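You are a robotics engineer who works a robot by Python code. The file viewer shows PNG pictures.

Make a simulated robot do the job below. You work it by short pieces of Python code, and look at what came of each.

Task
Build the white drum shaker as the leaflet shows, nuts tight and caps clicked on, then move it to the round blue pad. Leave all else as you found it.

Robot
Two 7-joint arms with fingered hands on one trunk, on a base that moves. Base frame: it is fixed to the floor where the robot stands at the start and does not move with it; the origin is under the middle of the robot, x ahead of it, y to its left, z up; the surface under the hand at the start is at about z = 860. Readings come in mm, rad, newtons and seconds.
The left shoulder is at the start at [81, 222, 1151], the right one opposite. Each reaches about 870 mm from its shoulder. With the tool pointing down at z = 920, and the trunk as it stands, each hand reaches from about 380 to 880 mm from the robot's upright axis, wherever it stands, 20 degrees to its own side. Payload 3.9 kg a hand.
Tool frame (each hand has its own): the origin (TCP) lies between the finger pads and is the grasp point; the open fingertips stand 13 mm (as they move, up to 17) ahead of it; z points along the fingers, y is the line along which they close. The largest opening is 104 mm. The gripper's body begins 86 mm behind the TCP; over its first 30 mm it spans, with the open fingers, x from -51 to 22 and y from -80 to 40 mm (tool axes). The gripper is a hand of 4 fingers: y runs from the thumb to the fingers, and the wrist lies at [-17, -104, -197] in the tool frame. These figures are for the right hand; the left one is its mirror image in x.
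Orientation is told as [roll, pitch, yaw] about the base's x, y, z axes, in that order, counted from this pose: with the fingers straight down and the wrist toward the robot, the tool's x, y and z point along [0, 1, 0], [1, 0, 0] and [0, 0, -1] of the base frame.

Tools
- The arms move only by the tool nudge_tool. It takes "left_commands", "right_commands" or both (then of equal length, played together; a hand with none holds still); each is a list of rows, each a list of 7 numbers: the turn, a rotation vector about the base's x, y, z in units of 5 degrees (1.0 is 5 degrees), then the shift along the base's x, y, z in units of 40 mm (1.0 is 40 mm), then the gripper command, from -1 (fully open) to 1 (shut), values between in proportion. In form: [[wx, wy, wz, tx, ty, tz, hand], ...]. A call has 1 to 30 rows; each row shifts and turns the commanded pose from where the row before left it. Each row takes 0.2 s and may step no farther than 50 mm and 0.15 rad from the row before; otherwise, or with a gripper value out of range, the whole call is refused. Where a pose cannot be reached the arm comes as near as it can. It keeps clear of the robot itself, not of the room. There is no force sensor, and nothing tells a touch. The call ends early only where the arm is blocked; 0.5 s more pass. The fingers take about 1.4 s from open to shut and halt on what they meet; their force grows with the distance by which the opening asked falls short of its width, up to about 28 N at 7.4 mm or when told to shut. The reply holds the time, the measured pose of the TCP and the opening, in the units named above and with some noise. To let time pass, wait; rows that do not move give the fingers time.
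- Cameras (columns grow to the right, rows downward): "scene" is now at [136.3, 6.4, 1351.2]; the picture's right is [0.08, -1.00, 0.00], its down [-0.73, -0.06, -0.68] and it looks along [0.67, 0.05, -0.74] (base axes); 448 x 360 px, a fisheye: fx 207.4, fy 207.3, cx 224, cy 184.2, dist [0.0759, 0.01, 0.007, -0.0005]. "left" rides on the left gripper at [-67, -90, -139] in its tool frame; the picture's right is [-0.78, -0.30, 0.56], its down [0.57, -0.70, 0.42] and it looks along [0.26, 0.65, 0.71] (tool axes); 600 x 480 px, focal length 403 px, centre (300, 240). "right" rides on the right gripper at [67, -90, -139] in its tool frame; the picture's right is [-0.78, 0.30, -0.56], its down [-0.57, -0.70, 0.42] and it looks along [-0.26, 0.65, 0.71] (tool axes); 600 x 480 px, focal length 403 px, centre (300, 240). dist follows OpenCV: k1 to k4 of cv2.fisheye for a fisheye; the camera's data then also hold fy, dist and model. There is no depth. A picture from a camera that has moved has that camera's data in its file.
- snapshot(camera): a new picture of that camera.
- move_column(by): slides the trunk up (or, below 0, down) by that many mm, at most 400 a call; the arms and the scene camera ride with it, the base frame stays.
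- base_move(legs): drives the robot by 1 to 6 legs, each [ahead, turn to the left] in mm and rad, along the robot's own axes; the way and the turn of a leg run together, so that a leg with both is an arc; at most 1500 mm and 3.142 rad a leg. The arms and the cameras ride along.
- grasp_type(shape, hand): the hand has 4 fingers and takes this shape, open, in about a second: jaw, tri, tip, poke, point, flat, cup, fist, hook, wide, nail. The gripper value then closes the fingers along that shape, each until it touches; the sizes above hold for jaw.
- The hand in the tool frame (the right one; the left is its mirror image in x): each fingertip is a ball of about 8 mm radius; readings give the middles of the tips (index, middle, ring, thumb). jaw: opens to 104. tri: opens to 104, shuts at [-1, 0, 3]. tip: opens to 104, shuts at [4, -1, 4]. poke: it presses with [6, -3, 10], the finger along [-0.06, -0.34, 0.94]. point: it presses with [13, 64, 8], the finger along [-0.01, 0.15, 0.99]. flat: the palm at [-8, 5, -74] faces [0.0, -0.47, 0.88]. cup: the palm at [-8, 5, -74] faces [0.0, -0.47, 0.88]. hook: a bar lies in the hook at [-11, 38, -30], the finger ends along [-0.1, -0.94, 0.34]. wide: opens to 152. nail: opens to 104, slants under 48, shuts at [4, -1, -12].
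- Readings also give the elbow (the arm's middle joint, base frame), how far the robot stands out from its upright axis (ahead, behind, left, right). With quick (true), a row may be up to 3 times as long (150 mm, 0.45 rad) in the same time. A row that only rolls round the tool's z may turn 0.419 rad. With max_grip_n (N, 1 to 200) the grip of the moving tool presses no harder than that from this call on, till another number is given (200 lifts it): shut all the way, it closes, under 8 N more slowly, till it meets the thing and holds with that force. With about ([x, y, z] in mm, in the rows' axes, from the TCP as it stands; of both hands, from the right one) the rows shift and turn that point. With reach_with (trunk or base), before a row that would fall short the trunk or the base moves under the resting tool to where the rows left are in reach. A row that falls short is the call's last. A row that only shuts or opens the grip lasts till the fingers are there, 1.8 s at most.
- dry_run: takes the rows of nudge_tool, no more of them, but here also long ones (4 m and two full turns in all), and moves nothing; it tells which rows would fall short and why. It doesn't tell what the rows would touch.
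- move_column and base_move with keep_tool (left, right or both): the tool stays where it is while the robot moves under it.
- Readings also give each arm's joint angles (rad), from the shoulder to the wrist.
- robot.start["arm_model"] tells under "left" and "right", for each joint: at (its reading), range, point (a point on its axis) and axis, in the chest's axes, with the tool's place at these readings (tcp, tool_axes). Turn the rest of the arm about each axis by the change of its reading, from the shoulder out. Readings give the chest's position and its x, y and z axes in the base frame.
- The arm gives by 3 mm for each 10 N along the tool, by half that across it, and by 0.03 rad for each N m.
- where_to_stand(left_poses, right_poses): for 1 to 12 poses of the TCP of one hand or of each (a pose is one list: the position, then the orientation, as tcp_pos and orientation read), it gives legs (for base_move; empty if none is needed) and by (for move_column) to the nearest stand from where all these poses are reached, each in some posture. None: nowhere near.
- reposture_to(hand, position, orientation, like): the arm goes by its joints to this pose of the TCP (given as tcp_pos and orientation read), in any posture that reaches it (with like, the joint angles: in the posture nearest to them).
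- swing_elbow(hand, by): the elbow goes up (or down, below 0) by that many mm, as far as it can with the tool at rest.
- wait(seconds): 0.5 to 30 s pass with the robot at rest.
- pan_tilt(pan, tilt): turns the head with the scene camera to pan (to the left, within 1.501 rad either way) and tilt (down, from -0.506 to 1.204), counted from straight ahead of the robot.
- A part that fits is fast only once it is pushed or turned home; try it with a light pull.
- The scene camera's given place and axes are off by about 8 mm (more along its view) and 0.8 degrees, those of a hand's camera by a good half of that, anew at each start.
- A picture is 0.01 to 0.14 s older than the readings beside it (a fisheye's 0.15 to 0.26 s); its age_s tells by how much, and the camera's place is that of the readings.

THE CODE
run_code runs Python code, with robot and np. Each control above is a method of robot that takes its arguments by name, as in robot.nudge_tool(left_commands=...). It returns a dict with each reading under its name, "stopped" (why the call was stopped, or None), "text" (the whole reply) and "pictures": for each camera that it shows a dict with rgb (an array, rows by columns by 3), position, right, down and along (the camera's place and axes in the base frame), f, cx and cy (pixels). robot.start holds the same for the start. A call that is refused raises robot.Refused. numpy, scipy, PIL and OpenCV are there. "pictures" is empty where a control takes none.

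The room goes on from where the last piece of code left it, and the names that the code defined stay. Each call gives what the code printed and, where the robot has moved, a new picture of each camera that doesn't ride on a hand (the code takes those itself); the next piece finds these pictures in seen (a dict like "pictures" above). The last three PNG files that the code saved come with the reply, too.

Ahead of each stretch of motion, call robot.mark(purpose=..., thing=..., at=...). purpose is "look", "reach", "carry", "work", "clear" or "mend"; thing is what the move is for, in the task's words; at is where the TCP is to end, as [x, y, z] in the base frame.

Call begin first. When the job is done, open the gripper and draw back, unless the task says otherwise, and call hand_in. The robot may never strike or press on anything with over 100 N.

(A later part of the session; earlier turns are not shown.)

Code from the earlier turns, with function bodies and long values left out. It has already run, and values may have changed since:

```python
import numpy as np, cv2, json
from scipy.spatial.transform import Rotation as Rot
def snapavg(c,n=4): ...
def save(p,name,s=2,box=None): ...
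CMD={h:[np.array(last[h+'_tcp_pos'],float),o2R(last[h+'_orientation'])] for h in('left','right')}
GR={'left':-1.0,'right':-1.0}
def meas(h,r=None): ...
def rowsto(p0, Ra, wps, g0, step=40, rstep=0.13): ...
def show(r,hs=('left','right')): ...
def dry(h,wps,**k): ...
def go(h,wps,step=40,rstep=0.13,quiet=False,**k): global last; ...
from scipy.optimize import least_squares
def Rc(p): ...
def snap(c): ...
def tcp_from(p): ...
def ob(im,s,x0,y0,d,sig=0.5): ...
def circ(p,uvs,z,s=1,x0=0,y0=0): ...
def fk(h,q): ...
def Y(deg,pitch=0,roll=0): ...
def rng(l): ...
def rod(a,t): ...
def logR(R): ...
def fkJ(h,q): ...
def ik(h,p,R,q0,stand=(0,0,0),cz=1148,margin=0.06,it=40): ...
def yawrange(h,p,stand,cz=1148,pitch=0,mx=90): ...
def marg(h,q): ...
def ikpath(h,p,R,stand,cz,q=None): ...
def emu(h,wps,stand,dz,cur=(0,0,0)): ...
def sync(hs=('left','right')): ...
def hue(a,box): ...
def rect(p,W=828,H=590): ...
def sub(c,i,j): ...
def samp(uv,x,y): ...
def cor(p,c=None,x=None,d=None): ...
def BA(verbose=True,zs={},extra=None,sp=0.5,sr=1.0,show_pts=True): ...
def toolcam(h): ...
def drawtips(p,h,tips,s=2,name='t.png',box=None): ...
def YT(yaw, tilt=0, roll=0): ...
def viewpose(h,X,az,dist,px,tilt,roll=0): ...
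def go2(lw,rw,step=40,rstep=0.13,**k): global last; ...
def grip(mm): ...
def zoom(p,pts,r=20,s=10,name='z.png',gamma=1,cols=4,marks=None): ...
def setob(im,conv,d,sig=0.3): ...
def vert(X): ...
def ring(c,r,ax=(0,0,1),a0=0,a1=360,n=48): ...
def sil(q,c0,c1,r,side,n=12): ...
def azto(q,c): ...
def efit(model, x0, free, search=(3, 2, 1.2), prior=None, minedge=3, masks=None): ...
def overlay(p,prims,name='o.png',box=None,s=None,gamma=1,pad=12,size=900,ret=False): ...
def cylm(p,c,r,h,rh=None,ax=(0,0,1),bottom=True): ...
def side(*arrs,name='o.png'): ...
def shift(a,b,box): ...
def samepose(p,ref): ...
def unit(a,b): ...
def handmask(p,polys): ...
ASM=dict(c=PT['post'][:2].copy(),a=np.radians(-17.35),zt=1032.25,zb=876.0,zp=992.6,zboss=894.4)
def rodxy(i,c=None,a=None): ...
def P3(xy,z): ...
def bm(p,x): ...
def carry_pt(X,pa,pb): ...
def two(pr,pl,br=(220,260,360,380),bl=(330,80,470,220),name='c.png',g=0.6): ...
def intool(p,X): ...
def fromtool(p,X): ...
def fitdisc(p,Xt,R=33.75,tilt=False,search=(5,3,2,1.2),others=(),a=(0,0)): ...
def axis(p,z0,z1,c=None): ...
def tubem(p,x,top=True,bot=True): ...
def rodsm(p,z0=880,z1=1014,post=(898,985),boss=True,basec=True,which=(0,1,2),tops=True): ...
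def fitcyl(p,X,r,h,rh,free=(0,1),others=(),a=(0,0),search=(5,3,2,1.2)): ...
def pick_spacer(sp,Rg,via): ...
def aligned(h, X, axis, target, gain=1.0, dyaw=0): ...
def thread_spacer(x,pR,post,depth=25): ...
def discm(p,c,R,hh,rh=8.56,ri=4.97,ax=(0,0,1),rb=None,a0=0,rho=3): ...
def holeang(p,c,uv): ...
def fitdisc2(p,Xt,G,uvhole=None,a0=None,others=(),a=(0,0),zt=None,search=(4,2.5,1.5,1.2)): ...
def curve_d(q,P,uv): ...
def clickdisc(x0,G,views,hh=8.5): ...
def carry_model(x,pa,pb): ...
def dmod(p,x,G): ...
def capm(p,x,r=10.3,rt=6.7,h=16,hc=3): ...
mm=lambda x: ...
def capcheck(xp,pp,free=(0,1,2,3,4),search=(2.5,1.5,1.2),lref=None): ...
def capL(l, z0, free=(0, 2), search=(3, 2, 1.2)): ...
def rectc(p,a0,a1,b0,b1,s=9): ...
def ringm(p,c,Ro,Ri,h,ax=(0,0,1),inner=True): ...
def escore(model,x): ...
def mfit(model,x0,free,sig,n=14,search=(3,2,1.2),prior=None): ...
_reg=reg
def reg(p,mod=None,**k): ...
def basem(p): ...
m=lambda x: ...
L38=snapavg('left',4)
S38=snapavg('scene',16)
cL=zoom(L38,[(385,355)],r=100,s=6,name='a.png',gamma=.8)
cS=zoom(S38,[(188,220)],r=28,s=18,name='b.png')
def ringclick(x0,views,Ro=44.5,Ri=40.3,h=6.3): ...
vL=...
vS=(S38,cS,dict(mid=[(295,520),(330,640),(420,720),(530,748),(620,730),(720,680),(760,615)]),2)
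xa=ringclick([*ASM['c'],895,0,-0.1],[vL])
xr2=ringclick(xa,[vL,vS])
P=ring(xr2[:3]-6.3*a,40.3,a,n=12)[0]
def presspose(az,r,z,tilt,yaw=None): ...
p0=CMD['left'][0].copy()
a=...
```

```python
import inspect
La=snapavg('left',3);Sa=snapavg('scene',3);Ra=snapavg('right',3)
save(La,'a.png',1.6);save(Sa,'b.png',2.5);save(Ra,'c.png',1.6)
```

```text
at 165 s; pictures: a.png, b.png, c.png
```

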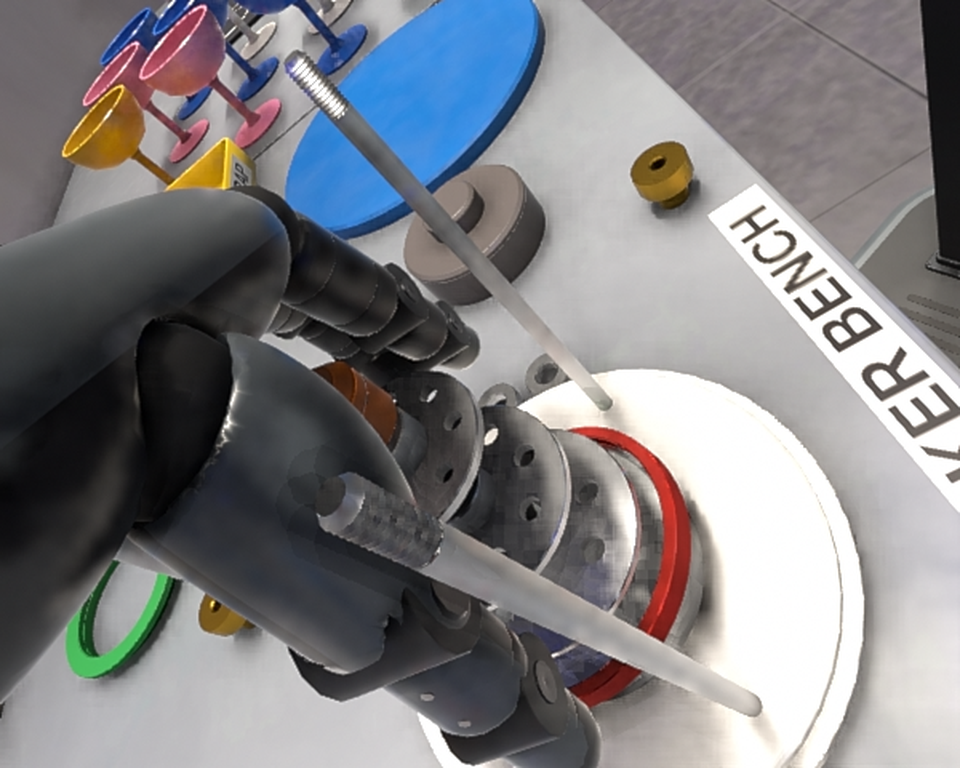

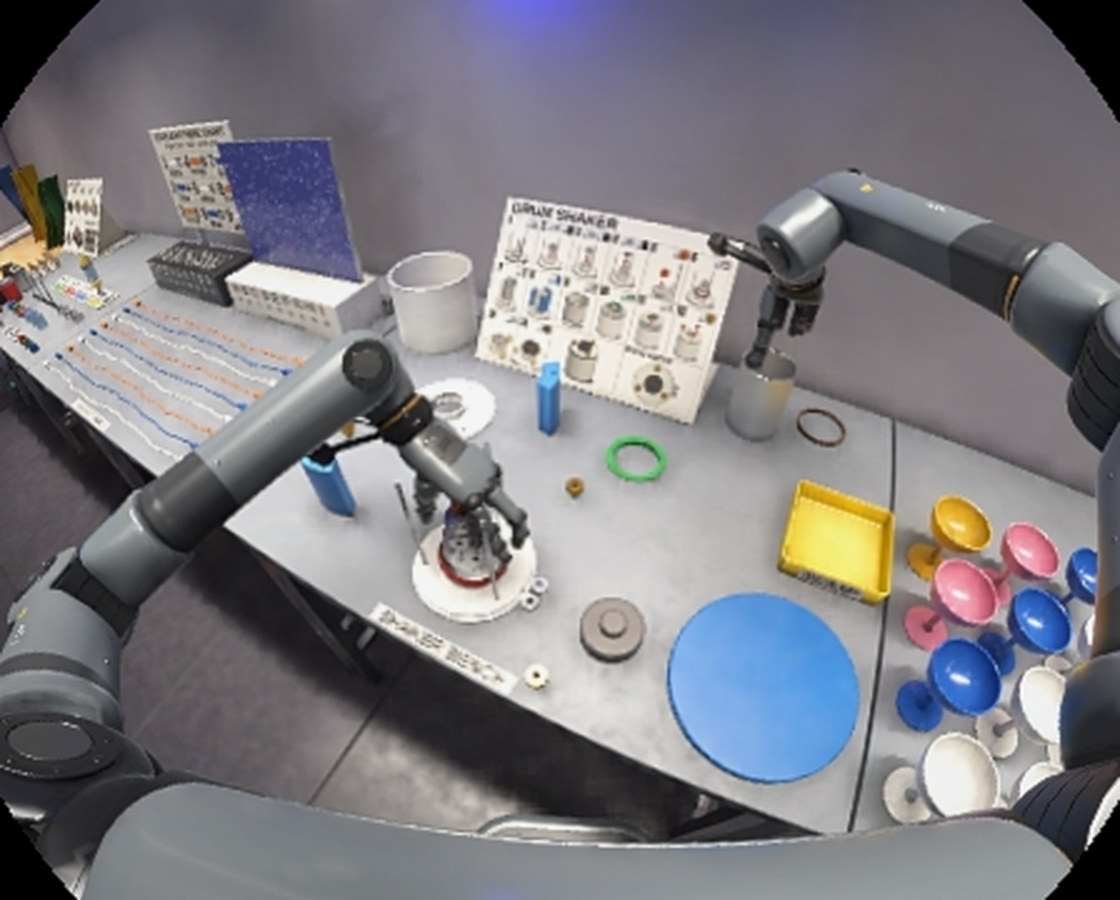

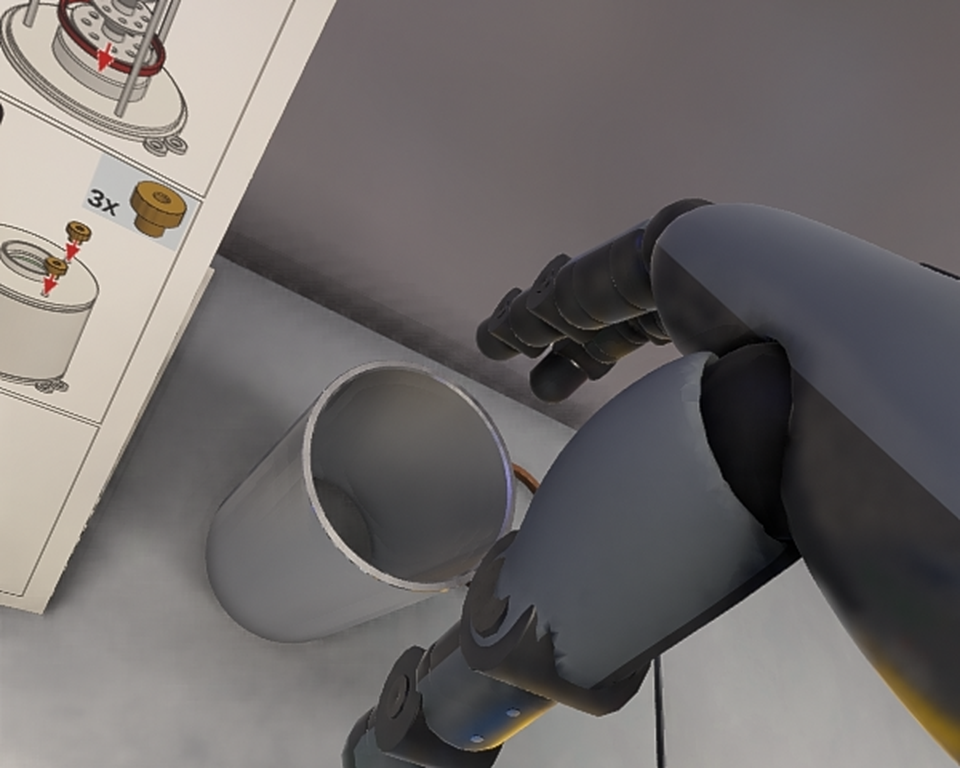

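```python
pP,RP=presspose(136,47,1060,5)
pE,RE=presspose(136,46.5,922,5)
robot.mark(purpose='mend',thing='red ring',at=[float(v) for v in pE])
p0,R0=CMD['left']
up=np.array([p0[0],p0[1],1056.])
print(dry('left',[(up,R0),(pP,RP),(pE,RE)]))
r=go('left',[(up,R0,None,30),(pP,RP,None,40)])
r=robot.grasp_type(shape='point',hand='left');last=r;print(r['text'])
GR['left']=-1
L30=snapavg('left',2);save(L30,'a.png',1.6)
```

```text
every row is in reach
left fingertips at the last pose, as now bent (base frame): [[503.0, 230.0, 913.0], [522.0, 243.0, 915.0], [485.0, 305.0, 967.0], [431.0, 316.0, 907.0]]
left pos [ 472.9  275.4 1052.8] ori [-0.009, -0.087, -0.766] open 101.4 err [ 0.09  0.03 -1.73] rerr 1.814
time_s: 170.4
left_tcp_pos: [472.9, 275.7, 1052.4]
left_orientation: [-0.009, -0.087, -0.766]
left_opening: 0.0
left_shape: point
left_fingertips: [[-13.0, 64.9, 1.0], [10.8, -6.8, -53.2], [30.1, -10.1, -55.4], [-19.8, 32.5, -27.7]]
left_joint angles: [-1.15, 1.693, 1.114, 2.51, 1.833, -0.668, -0.169]
left_elbow: [80.3, 508.5, 1303.5]
right_tcp_pos: [849.2, -175.5, 1043.8]
right_orientation: [0.001, 0.001, -0.526]
right_opening: 100.5
right_shape: tri
right_fingertips: [[11.8, 59.6, 3.0], [-11.0, 58.9, 4.0], [-29.9, -7.3, -53.8], [0.4, -59.2, 0.5]]
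right_joint angles: [1.649, 0.951, -1.66, 1.066, -1.817, 1.147, -1.955]
right_elbow: [464.5, -317.3, 1306.7]
trunk travel left (down, up): [-678.0, 262.0]
robot x, y, heading: [94.4, 3.2, 0.099]
stands out: [800.0, 239.0, 578.0, 431.0]
chest position: [94.8, 3.8, 1225.2]
chest axes: [[0.9951, 0.0991, -0.0001], [-0.0991, 0.9951, -0.0001], [0.0001, 0.0001, 1.0]]
head pan, tilt: [0.077, 0.829]
at 170 s; pictures: scene, a.png
```

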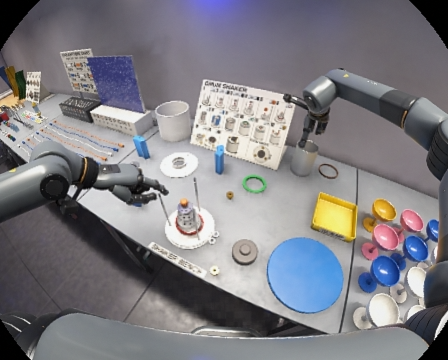

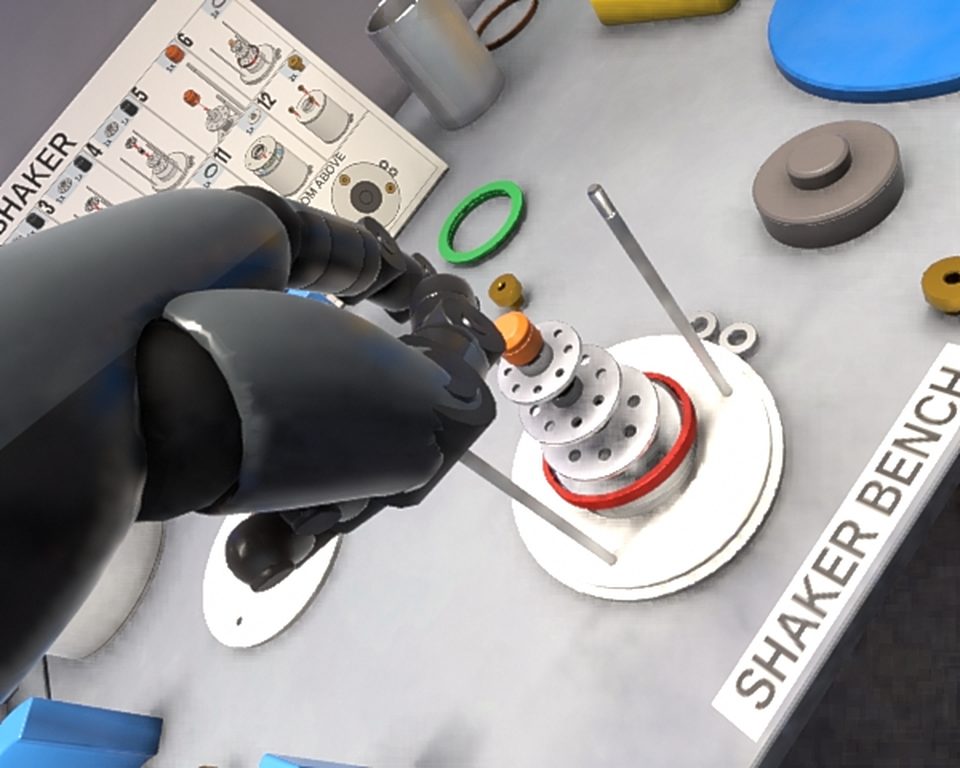

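```python
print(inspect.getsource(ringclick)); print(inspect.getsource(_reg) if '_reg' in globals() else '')
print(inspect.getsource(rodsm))
L30=snapavg('left',4)
save(L30,'a.png',7,(325,190,455,335))
```

```text
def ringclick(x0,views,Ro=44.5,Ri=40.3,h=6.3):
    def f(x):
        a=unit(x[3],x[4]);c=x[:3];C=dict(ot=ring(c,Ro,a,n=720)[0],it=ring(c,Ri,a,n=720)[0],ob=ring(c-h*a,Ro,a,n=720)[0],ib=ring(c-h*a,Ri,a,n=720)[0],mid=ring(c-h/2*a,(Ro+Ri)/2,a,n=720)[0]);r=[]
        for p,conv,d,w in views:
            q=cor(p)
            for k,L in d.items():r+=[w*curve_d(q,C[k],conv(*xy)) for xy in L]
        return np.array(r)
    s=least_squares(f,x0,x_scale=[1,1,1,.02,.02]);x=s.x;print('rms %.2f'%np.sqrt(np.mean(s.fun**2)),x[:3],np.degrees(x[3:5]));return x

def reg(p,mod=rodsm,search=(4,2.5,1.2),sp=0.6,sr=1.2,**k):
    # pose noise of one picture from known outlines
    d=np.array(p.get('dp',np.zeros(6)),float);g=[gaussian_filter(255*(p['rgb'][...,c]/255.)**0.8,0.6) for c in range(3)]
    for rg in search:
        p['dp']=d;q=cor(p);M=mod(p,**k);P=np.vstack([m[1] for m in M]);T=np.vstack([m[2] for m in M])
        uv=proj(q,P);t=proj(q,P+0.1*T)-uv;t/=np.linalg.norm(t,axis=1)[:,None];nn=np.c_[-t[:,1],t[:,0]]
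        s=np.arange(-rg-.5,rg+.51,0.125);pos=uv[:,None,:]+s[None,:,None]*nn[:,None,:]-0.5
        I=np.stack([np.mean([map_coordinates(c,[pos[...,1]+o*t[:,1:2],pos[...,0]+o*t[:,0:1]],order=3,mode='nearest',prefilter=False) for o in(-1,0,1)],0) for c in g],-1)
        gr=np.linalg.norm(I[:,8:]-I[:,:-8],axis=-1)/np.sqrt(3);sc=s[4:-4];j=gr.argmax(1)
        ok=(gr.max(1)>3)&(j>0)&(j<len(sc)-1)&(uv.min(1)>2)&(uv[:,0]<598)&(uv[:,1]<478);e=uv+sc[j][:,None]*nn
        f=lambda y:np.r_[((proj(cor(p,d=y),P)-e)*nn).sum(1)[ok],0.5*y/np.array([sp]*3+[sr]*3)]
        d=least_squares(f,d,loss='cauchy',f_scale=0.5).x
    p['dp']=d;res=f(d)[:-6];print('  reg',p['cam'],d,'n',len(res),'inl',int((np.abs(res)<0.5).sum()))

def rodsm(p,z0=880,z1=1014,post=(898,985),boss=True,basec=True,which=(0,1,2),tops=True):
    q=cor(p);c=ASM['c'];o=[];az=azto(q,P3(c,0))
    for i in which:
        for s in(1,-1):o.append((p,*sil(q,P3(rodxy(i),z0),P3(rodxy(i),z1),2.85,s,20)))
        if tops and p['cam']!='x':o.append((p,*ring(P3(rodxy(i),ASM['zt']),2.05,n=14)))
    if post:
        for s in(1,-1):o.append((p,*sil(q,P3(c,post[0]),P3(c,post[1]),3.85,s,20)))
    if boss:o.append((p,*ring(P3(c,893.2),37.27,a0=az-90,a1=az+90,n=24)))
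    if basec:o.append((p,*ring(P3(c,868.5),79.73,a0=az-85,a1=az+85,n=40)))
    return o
at 170 s; pictures: a.png
```

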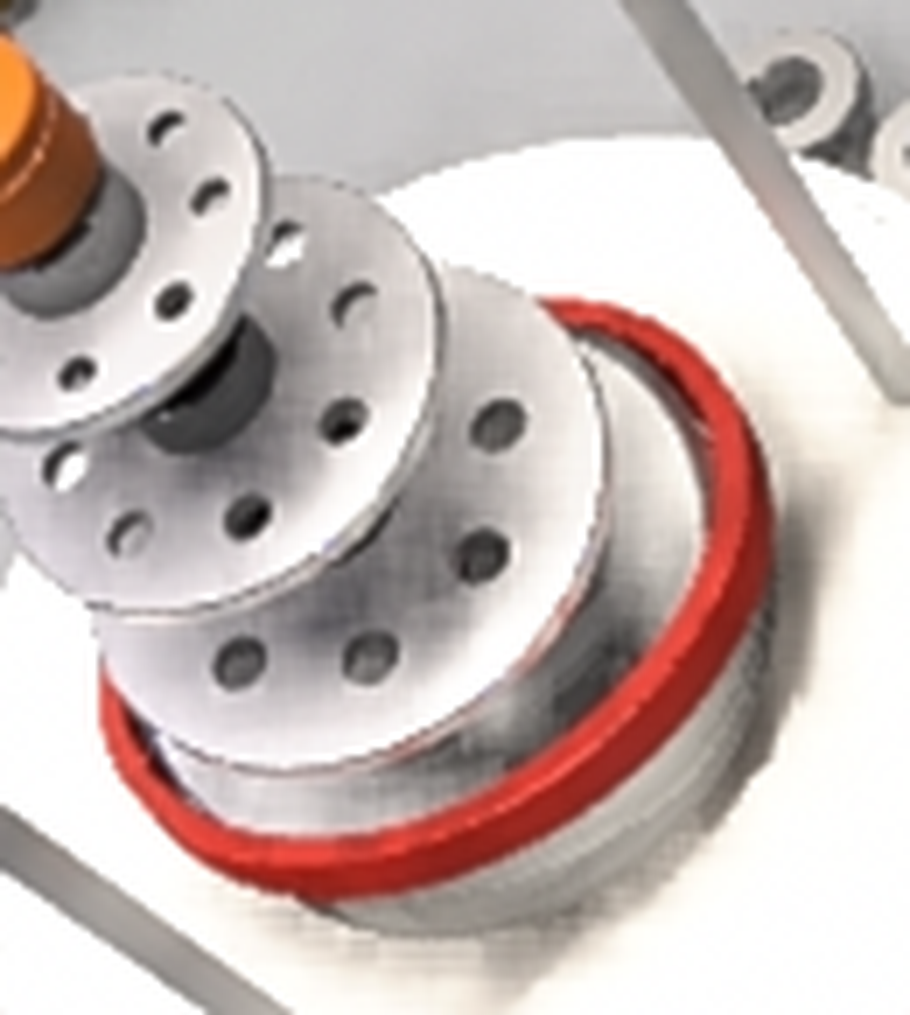

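```python
reg(L30,post=None,boss=False,z0=890,z1=960,which=(1,2),tops=False)
cv=lambda x,y:(325+x/7,190+y/7)
d=dict(ot=[(575,298),(640,313),(700,350),(745,420),(700,640),(620,720),(520,795),(400,848),(300,868),(210,855),(140,800),(100,720)],
       it=[(600,333),(670,370),(710,430),(716,520),(690,600),(620,685),(520,765),(400,820),(300,838),(210,822),(150,765)],
       ob=[(775,540),(760,620),(700,705),(600,795),(480,862),(350,898),(270,892)])
x=ringclick(np.r_[ASM['c'],893,-0.1,0.2],[(L30,cv,d,1)])
a=unit(x[3],x[4]);print(a,np.degrees(np.arccos(a[2])),'high az',np.degrees(np.arctan2(-a[1],-a[0])))
for az in (105,120,135,150):
    for R_ in (40.3,44.5):
        P=ring(x[:3],R_,a,n=720)[0];azs=np.degrees(np.arctan2(P[:,1]-ASM['c'][1],P[:,0]-ASM['c'][0]));i=np.abs(azs-az).argmin();print(az,R_,np.hypot(*(P[i,:2]-ASM['c'])).round(1),P[i,2].round(1))
overlay(L30,ringm(L30,x[:3],44.5,40.3,6.3,a,inner=False)+rodsm(L30,post=None,boss=False),'a.png',box=(300,170,500,380))
```

```text
reg left [ 0.81 -0.2   0.32  1.64  0.39 -0.08] n 119 inl 119
rms 0.45 [543.05 188.02 893.05] [  8.55 -12.83]
[ 0.14 -0.22  0.97] 15.061981007043718 high az 123.68937632012967
105 40.3 37.1 903.0
105 44.5 41.2 904.0
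120 40.3 37.1 903.5
120 44.5 41.1 904.6
135 40.3 37.3 903.4
135 44.5 41.3 904.5
150 40.3 37.8 902.7
150 44.5 41.9 903.6
a.png (300, 170, 500, 380) 4
at 170 s; pictures: a.png
```

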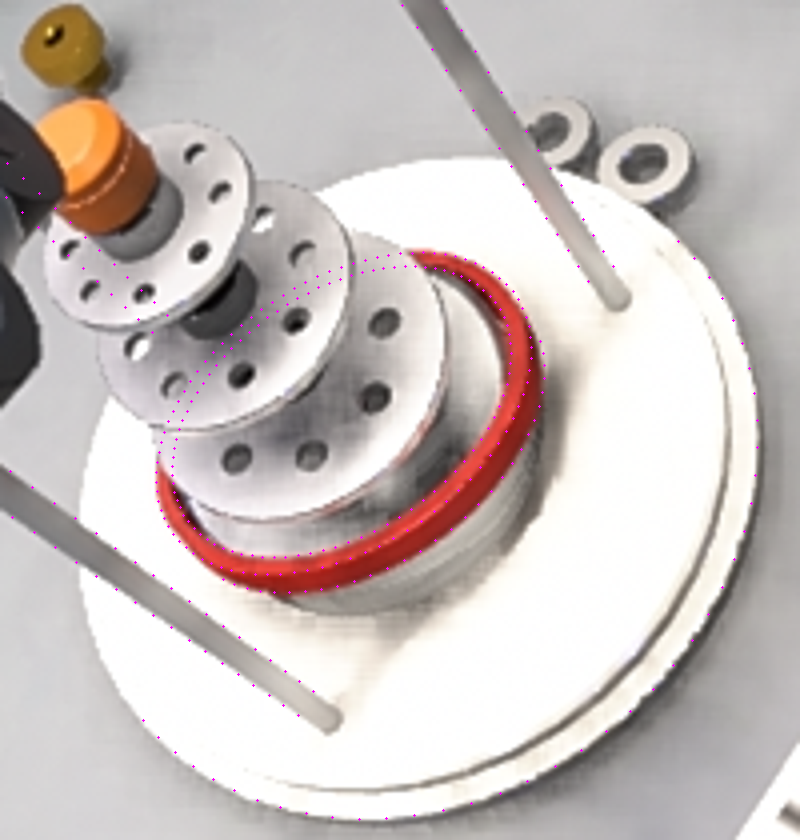

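```python
def presspose(az,r,z,tilt,yaw=None):
    R=YT(az+180 if yaw is None else yaw,tilt);B=P3(ASM['c']+r*np.array([np.cos(np.radians(az)),np.sin(np.radians(az))]),z)
    return B-R@np.array([-13,64.9,1.0]),R
def ballpos(r):
    p,R=meas('left',r);B=p+R@np.array(r['left_fingertips'][0]);d=B[:2]-ASM['c'];print('ball r %.1f az %.1f z %.1f'%(np.hypot(*d),np.degrees(np.arctan2(d[1],d[0])),B[2]),r['left_fingertips']);return B
w=[(*presspose(134,47,960,5,-44),None,35),(*presspose(132,45.5,923,5,-44),None,20)]
r=go('left',w,max_grip_n=8);ballpos(r)
L31=snapavg('left',3);save(L31,'a.png',1.6)
S31=snapavg('scene',4);save(S31,'b.png',8,(140,170,240,260))
```

```text
left pos [536.8 255.5 989.7] ori [0.052, -0.056, -1.979] open 96.1 err [-37.29   8.45  66.46] rerr 1.209
ball r 123.8 az 112.8 z 988.2 [[-13.1, 63.0, 0.1], [11.1, -6.8, -55.6], [29.3, -10.7, -60.5], [-17.5, 29.8, -26.8]]
at 173 s; pictures: scene, a.png, b.png
```

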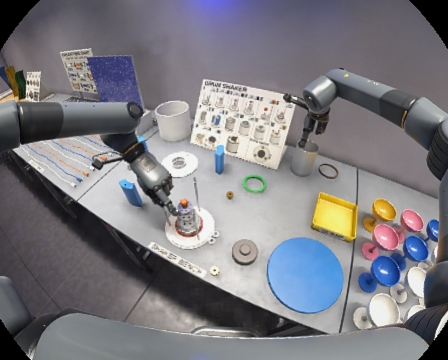

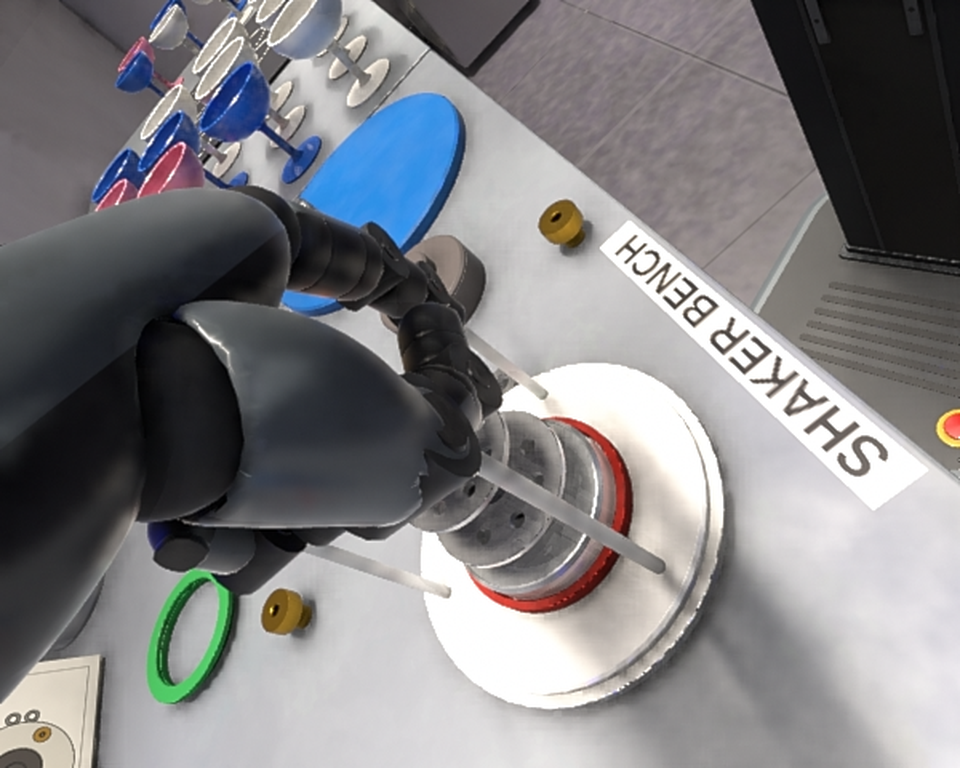

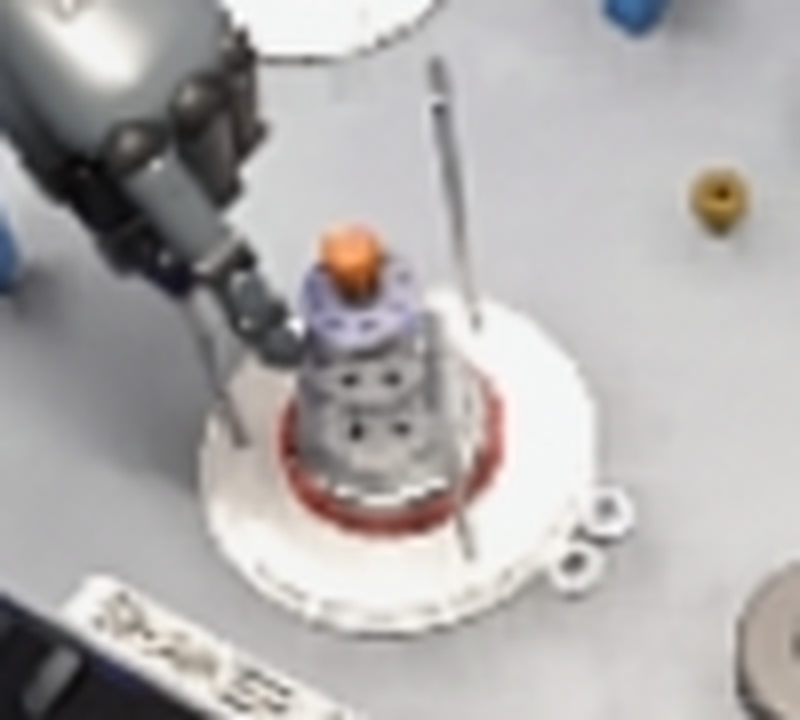

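```python
print(last['text']);print(last['stopped'])
R0bad=R0.copy()
R0=np.array([[0,1,0],[1,0,0],[0,0,-1.]])
print(YT(-44,5),RP)
print(ballpos(last))
```

```text
time_s: 172.9
left_tcp_pos: [536.8, 255.5, 989.7]
left_orientation: [0.052, -0.056, -1.979]
left_opening: 96.1
left_shape: point
left_fingertips: [[-13.1, 63.0, 0.1], [11.1, -6.8, -55.6], [29.3, -10.7, -60.5], [-17.5, 29.8, -26.8]]
left_joint angles: [-1.18, 2.55, 0.986, 1.655, 2.841, -1.154, -1.881]
left_elbow: [296.4, 428.7, 1357.6]
left hand out of reach, approached as far as the arm can: row 10 (row 10: joint 1, 2, 5 at its end (1 is at the shoulder); short by 7.0 mm and 0.087 rad)
right_tcp_pos: [850.0, -174.9, 1044.5]
right_orientation: [0.001, 0.0, -0.526]
right_opening: 100.5
right_shape: tri
right_fingertips: [[11.8, 59.6, 3.0], [-11.0, 58.9, 4.0], [-29.9, -7.3, -53.8], [0.4, -59.2, 0.5]]
right_joint angles: [1.649, 0.951, -1.658, 1.068, -1.817, 1.147, -1.955]
right_elbow: [464.5, -317.3, 1306.7]
left joints allow a turn about the tool's z of: [0.0, -1.396]
trunk travel left (down, up): [-678.0, 262.0]
robot x, y, heading: [94.4, 3.2, 0.099]
stands out: [800.0, 239.0, 482.0, 431.0]
chest position: [94.3, 3.5, 1225.0]
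chest axes: [[0.9951, 0.0992, 0.0004], [-0.0992, 0.9951, -0.0001], [-0.0004, 0.0, 1.0]]
head pan, tilt: [0.077, 0.829]
None
[[ 0.69  0.72  0.06]
 [ 0.72 -0.69 -0.06]
 [ 0.    0.09 -1.  ]] [[ 0.69  0.72  0.06]
 [ 0.72 -0.69 -0.06]
 [ 0.    0.09 -1.  ]]
ball r 44.7 az 163.1 z 992.4 [[-13.1, 63.0, 0.1], [11.1, -6.8, -55.6], [29.3, -10.7, -60.5], [-17.5, 29.8, -26.8]]
[499.81 202.92 992.45]
at 173 s; pictures: none, as the robot has not moved
```

```python
L31=snapavg('left',4);S31=snapavg('scene',6)
overlay(L31,rodsm(L31,post=None,boss=False)+ringm(L31,P3(ASM['c'],882),44.5,40.3,6.3,inner=False),'a.png',box=(170,170,470,460))
overlay(S31,basem(S31),'b.png',box=(140,165,240,260))
p,R=meas('left');print('rod B top in tool',R.T@(P3(rodxy(1),1032.3)-p))
```

```text
a.png (170, 170, 470, 460) 3
b.png (140, 165, 240, 260) 9
rod B top in tool [ -2.91  10.13 -42.31]
at 173 s; pictures: a.png, b.png
```

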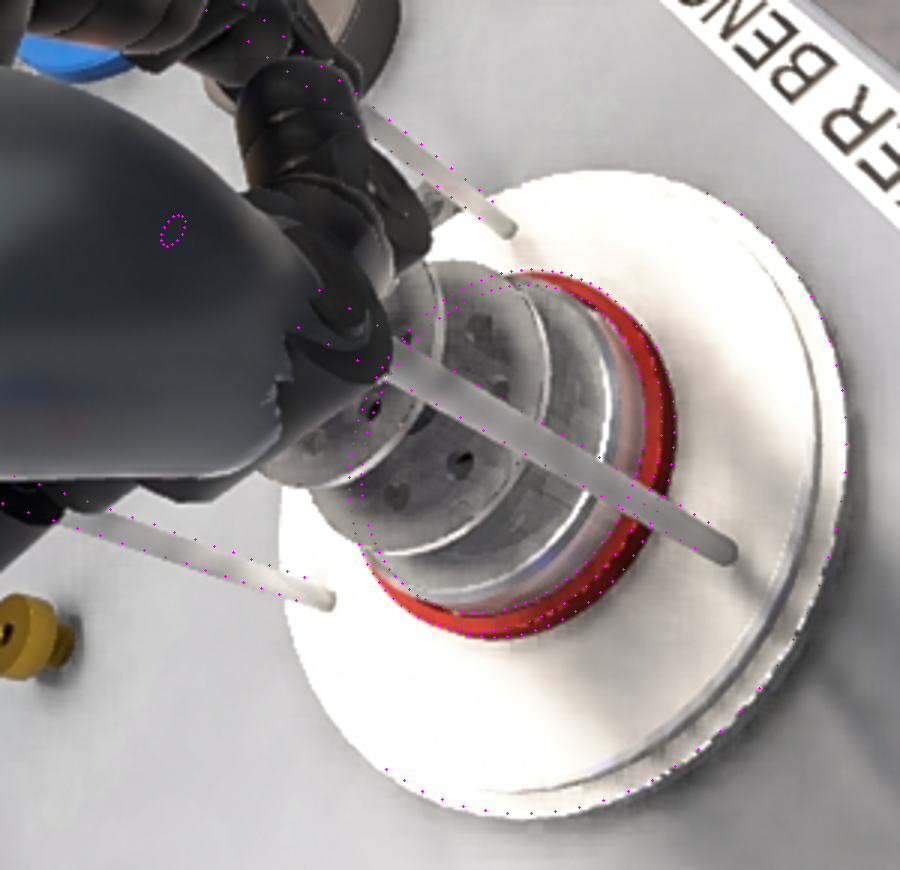

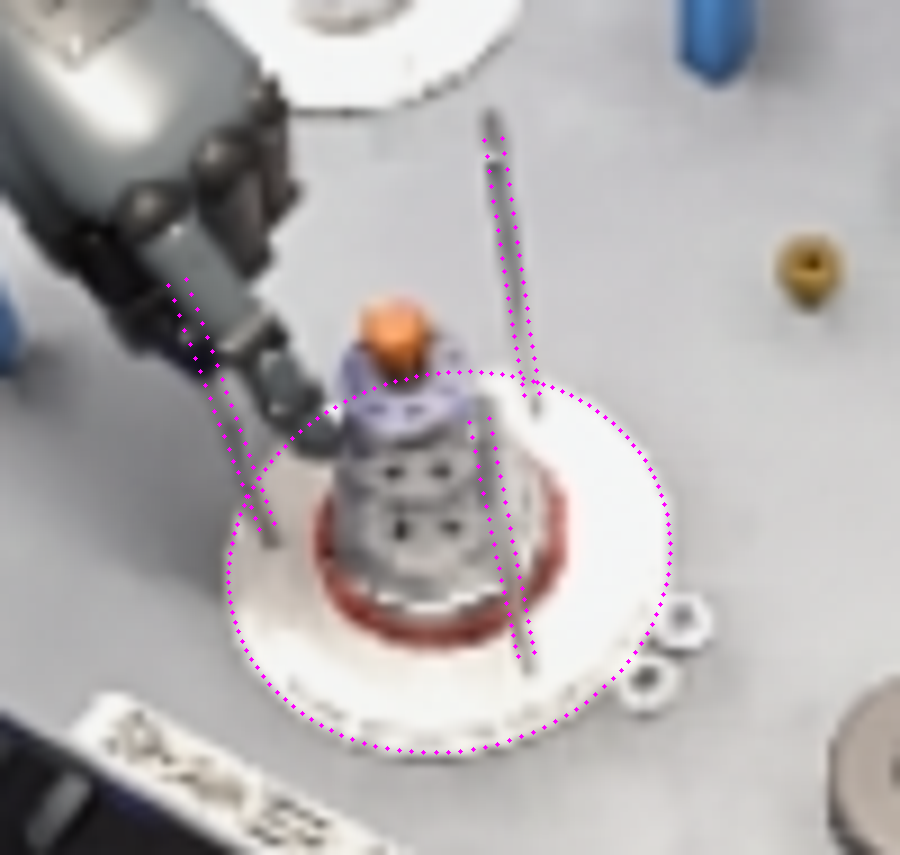

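```python
import dis,types
def o2R(o): return Rot.from_euler('xyz',o).as_matrix()@np.array([[0,1,0],[1,0,0],[0,0,-1.]])
def gl(code):
    s={i.argval for i in dis.get_instructions(code) if i.opname=='LOAD_GLOBAL'}
    for c in code.co_consts:
        if isinstance(c,types.CodeType): s|=gl(c)
    return s
for k,v in list(globals().items()):
    if isinstance(v,types.FunctionType) and v.__globals__ is globals():
        g=[n for n in gl(v.__code__) if n in globals() and not callable(globals()[n]) and not isinstance(globals()[n],types.ModuleType) and n not in('robot',)]
        if g: print(k,g)
CMD['left']=list(meas('left'))
pl,Rl=CMD['left']
print(dry('left',[(pl+[0,0,20],Rl),(pl+[0,0,40],Rl),(pl+[0,0,62],Rl)]))
```

```text
R2o ['R0']
camat ['CAM']
meas ['last']
show ['CMD']
dry ['GR', 'CMD']
go ['GR', 'CMD']
leafpt ['BL', 'BR', 'TL', 'TR']
cost ['TR', 'TL']
cor ['CORR']
tcp_from ['CAM']
ob ['OBS']
BA ['TIPS', 'CORR', 'IM', 'PT', 'CAM', 'OBS']
fk ['AM']
ik ['KM']
yawrange ['KM']
fkJ ['KM']
marg ['KM']
ikpath ['KM']
sync ['CMD']
toolcam ['CAM']
drawtips ['CAM']
go2 ['GR', 'CMD']
setob ['OBS']
m ['L37']
rodxy ['ASM']
bm ['ASM']
rodsm ['ASM']
axis ['ASM']
pick_spacer ['CMD']
aligned ['CMD']
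thread_spacer ['ASM', 'R6', 'CMD']
mm ['L33', 'Ra']
capcheck ['L33', 'CG', 'R6']
capL ['CG', 'ASM']
basem ['ASM']
presspose ['ASM']
ballpos ['ASM']
every row is in reach
left fingertips at the last pose, as now bent (base frame): [[501.0, 205.0, 1054.0], [549.0, 263.0, 1107.0], [568.0, 259.0, 1113.0], [509.0, 239.0, 1078.0]]
at 173 s; pictures: scene
```

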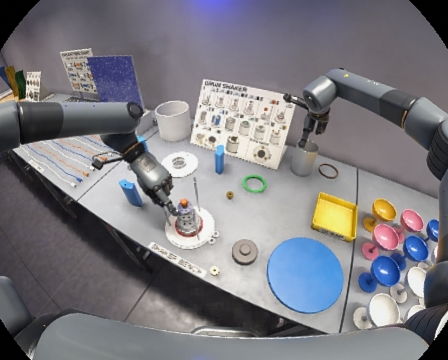

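```python
robot.mark(purpose='clear',thing='red ring',at=[float(v) for v in pl+[0,0,66]])
r=go('left',[(pl+[0,0,66],Rl,None,22)]);print(r['text'])
L32=snapavg('left',4);S32=snapavg('scene',6)
reg(L32,post=None,boss=False,z0=885,z1=980,tops=False)
overlay(L32,rodsm(L32,post=None,boss=False)+ringm(L32,P3(ASM['c'],882),44.5,40.3,6.3,inner=False),'a.png')
save(S32,'b.png',8,(140,165,240,260))
```

```text
left pos [ 537.3  256.3 1056.9] ori [0.052, -0.056, -1.977] open 96.1 err [0.5 0.8 1.2] rerr 0.002
time_s: 174.1
left_tcp_pos: [537.3, 256.3, 1056.9]
left_orientation: [0.052, -0.056, -1.977]
left_opening: 96.1
left_shape: point
left_fingertips: [[-13.1, 63.0, 0.1], [11.1, -6.8, -55.6], [29.3, -10.7, -60.5], [-17.5, 29.8, -26.8]]
left_joint angles: [-1.068, 2.464, 1.037, 1.681, 2.826, -1.272, -1.765]
left_elbow: [271.2, 439.6, 1369.9]
right_tcp_pos: [849.5, -175.7, 1044.6]
right_orientation: [0.001, 0.001, -0.526]
right_opening: 100.5
right_shape: tri
right_fingertips: [[11.8, 59.6, 3.0], [-11.0, 58.9, 4.0], [-29.9, -7.3, -53.8], [0.4, -59.2, 0.5]]
right_joint angles: [1.651, 0.953, -1.658, 1.066, -1.815, 1.148, -1.957]
right_elbow: [466.4, -315.7, 1309.1]
left joints allow a turn about the tool's z of: [0.349, -1.222]
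trunk travel left (down, up): [-678.0, 262.0]
robot x, y, heading: [94.5, 3.2, 0.099]
stands out: [800.0, 239.0, 493.0, 431.0]
chest position: [95.3, 4.1, 1225.2]
chest axes: [[0.9951, 0.099, -0.0003], [-0.099, 0.9951, 0.0], [0.0003, 0.0, 1.0]]
head pan, tilt: [0.077, 0.829]
  reg left [ 0.17  1.39  0.3  -0.11  0.02 -0.83] n 147 inl 132
a.png (170, 173, 496, 462) 2
at 174 s; pictures: scene, a.png, b.png
```

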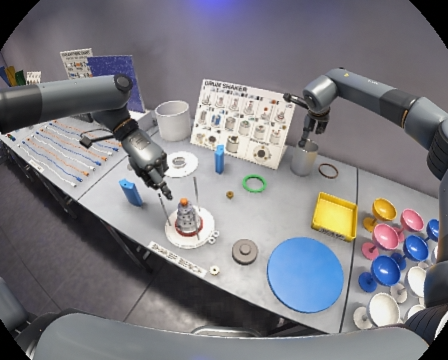

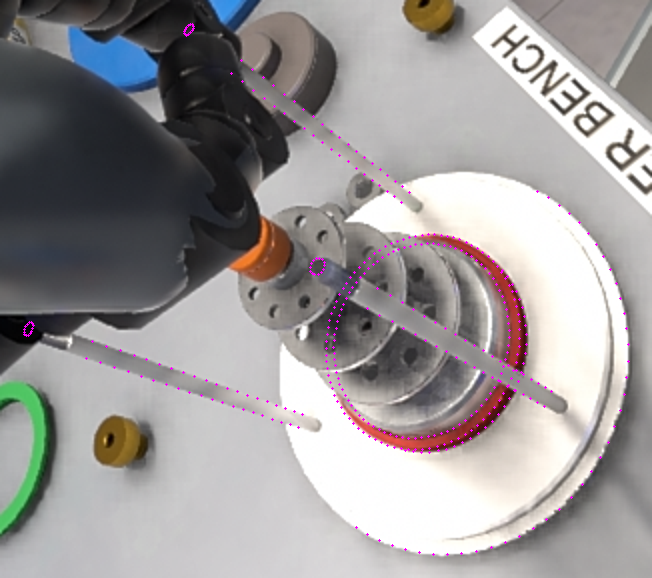

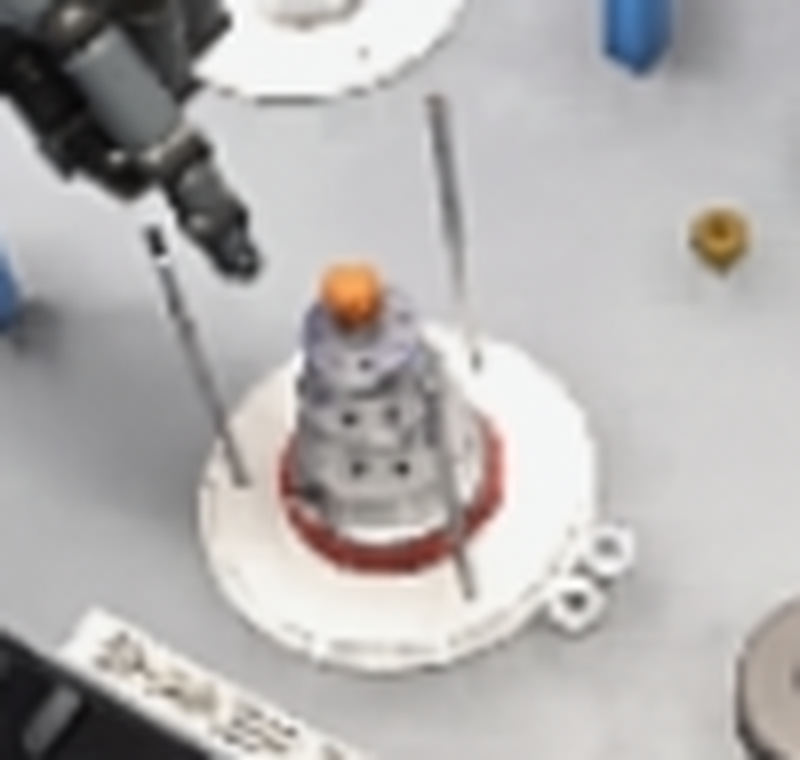

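```python
def fell(r): return bool(r['stopped']) or 'out of reach' in r['text'] or 'short by' in r['text']
def go(h,wps,step=40,rstep=0.13,quiet=False,**k):
    global last
    rows,p,R,g=rowsto(*CMD[h],wps,GR[h],step,rstep)
    for i in range(0,len(rows),30):
        r=robot.nudge_tool(**{h+'_commands':rows[i:i+30]},**k);last=r
        if fell(r):
            CMD[h]=list(meas(h,r));GR[h]=g;print('!!! SHORT');print(r['text']);return r
    CMD[h]=[p,R];GR[h]=g
    if not quiet: show(r,(h,))
    return r
def go2(lw,rw,step=40,rstep=0.13,**k):
    global last
    L,pl,Rl,gl=rowsto(*CMD['left'],lw,GR['left'],step,rstep);Rr,pr,Rq,gr=rowsto(*CMD['right'],rw,GR['right'],step,rstep)
    n=max(len(L),len(Rr));L+=[[0]*6+[gl]]*(n-len(L));Rr+=[[0]*6+[gr]]*(n-len(Rr))
    if k.pop('dry',False): return robot.dry_run(left_commands=L[:30],right_commands=Rr[:30])['text']
    for i in range(0,n,30):
        r=robot.nudge_tool(left_commands=L[i:i+30],right_commands=Rr[i:i+30],**k);last=r
        if fell(r):
            for h in CMD: CMD[h]=list(meas(h,r))
            GR['left']=gl;GR['right']=gr;print('!!! SHORT');print(r['text']);return r
    CMD['left']=[pl,Rl];CMD['right']=[pr,Rq];GR['left']=gl;GR['right']=gr;show(r);return r
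TB=np.array([883.6,-192.3])
Rt=Y(-30)
print(dry('left',[((575,400,1040),Y(-15.5))],step=40,rstep=0.13))
print(dry('left',[((575,400,1040),Y(-15.5)),((609,420,950),Y(-15.5)),((609,420,1125),Y(-15.5)),((529,250,1125),Y(-77.4)),((529,250,1010),Y(-77.4))]))
print(dry('right',[(P3(TB,1012),Rt),(P3(TB,970),Rt),(P3(TB,1150),Rt),(P3(ASM['c'],1150),Y(-50)),(P3(ASM['c'],989),Y(-50))]))
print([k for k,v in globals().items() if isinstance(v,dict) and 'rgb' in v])
```

```text
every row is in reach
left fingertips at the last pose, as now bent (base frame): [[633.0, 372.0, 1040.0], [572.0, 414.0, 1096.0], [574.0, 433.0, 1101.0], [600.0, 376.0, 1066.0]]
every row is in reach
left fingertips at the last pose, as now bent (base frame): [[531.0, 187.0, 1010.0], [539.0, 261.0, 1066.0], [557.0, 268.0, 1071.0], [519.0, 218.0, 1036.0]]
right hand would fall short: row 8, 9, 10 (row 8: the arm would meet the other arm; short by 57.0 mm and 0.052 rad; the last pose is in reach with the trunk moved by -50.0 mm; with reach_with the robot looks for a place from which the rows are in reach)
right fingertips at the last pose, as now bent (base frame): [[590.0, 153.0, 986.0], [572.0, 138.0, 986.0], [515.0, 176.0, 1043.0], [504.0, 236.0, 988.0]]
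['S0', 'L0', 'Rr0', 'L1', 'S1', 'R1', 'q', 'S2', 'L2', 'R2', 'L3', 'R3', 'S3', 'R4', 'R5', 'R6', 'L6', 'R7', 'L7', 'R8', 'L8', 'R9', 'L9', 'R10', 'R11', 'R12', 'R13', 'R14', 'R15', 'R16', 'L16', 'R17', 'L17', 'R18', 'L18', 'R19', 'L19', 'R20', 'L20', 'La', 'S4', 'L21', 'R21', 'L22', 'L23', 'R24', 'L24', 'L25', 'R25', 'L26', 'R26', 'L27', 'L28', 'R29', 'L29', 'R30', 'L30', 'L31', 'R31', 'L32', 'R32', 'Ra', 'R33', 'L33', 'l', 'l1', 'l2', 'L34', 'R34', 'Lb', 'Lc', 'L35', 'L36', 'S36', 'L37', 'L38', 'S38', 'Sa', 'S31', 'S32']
at 174 s; pictures: scene
```

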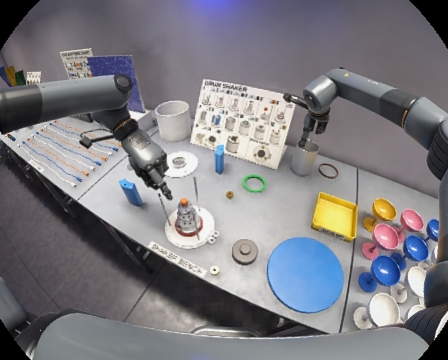

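```python
hv1=np.array([572,432,1037.])
print(go2([(hv1,Y(-15.5))],[(P3(TB,1012),Rt),(P3(TB,970),Rt),(P3(TB,1150),Rt),(P3(ASM['c'],1150),Y(-50)),(P3(ASM['c'],1060),Y(-50)),(P3(ASM['c'],989),Y(-50))],step=100,rstep=0.4,dry=True))
Ra=snapavg('right',4)
xT=efit(lambda x:tubem(Ra,x),[883.6,-192.3,44.2,987,41.3],[0,1]);print(xT)
overlay(Ra,tubem(Ra,xT),'a.png')
```

```text
every row is in reach
left fingertips at the last pose, as now bent (base frame): [[630.0, 404.0, 1037.0], [569.0, 446.0, 1093.0], [572.0, 465.0, 1098.0], [597.0, 408.0, 1063.0]]
right fingertips at the last pose, as now bent (base frame): [[590.0, 153.0, 986.0], [572.0, 138.0, 986.0], [515.0, 176.0, 1043.0], [504.0, 236.0, 988.0]]
  fit n 101 inl 80 med 0.32
[ 883.23 -192.3    44.2   987.     41.3 ]
a.png (116, 213, 333, 413) 4
at 174 s; pictures: scene, a.png
```

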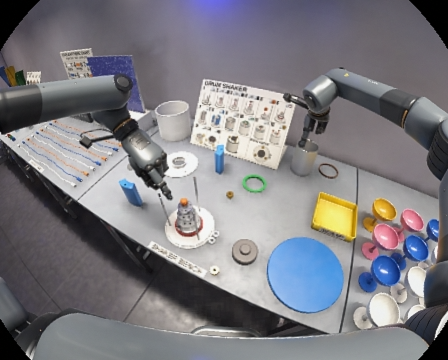

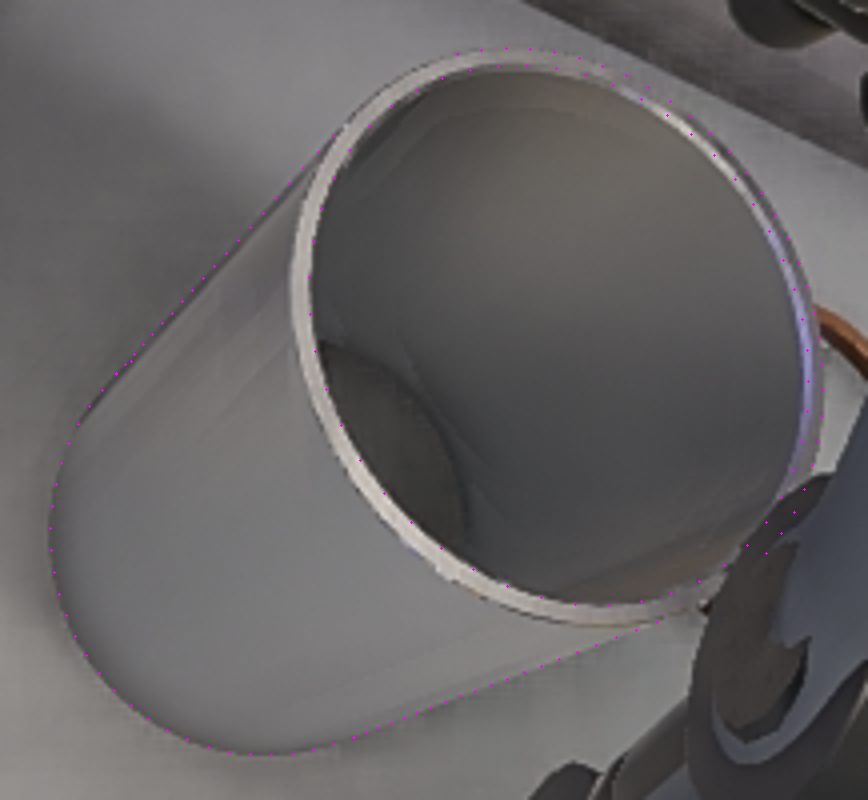

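```python
TB=np.array([883.3,-192.3])
gp=P3(TB,971)-Rt@np.array([0.4,-0.3,0])
robot.mark(purpose='reach',thing='steel tube',at=[float(v) for v in gp])
r=go2([(hv1,Y(-15.5),None,20)],[(gp+[0,0,42],Rt,-1,8),(gp,Rt,-1,7)])
r=robot.grasp_type(shape='tri',hand='left');last=r;GR['left']=-1
R40=snapavg('right',3);L40=snapavg('left',4)
save(R40,'a.png',1.6);save(L40,'b.png',1.6);print(r['text'])
```

```text
left pos [ 572.8  434.1 1038.2] ori [-0.002, -0.003, -0.277] open 96.1 err [0.8 2.1 1.2] rerr 0.007
right pos [ 882.4 -191.5  971.9] ori [0.001, 0.0, -0.526] open 100.5 err [-0.96  1.3   0.9 ] rerr 0.003
time_s: 178.2
left_tcp_pos: [573.1, 434.0, 1038.0]
left_orientation: [0.0, -0.005, -0.279]
left_opening: 95.9
left_shape: tri
left_fingertips: [[-11.4, 59.1, 3.2], [10.9, 55.6, 4.1], [30.3, -8.9, -55.0], [-2.6, -56.3, 3.3]]
left_joint angles: [-0.724, 1.888, 0.583, 2.063, 1.716, -0.654, 0.115]
left_elbow: [135.0, 508.4, 1313.9]
right_tcp_pos: [882.4, -191.3, 971.6]
right_orientation: [0.001, 0.001, -0.526]
right_opening: 100.5
right_shape: tri
right_fingertips: [[11.8, 59.6, 3.0], [-11.0, 58.9, 4.0], [-29.9, -7.3, -53.8], [0.4, -59.2, 0.5]]
right_joint angles: [1.511, 0.803, -1.655, 0.801, -1.815, 1.007, -2.04]
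right_elbow: [483.2, -288.1, 1255.5]
trunk travel left (down, up): [-678.0, 262.0]
robot x, y, heading: [94.5, 3.2, 0.099]
stands out: [833.0, 239.0, 572.0, 401.0]
chest position: [95.2, 4.2, 1225.2]
chest axes: [[0.9951, 0.0991, -0.0002], [-0.0991, 0.9951, -0.0001], [0.0002, 0.0001, 1.0]]
head pan, tilt: [0.077, 0.829]
at 178 s; pictures: scene, a.png, b.png
```

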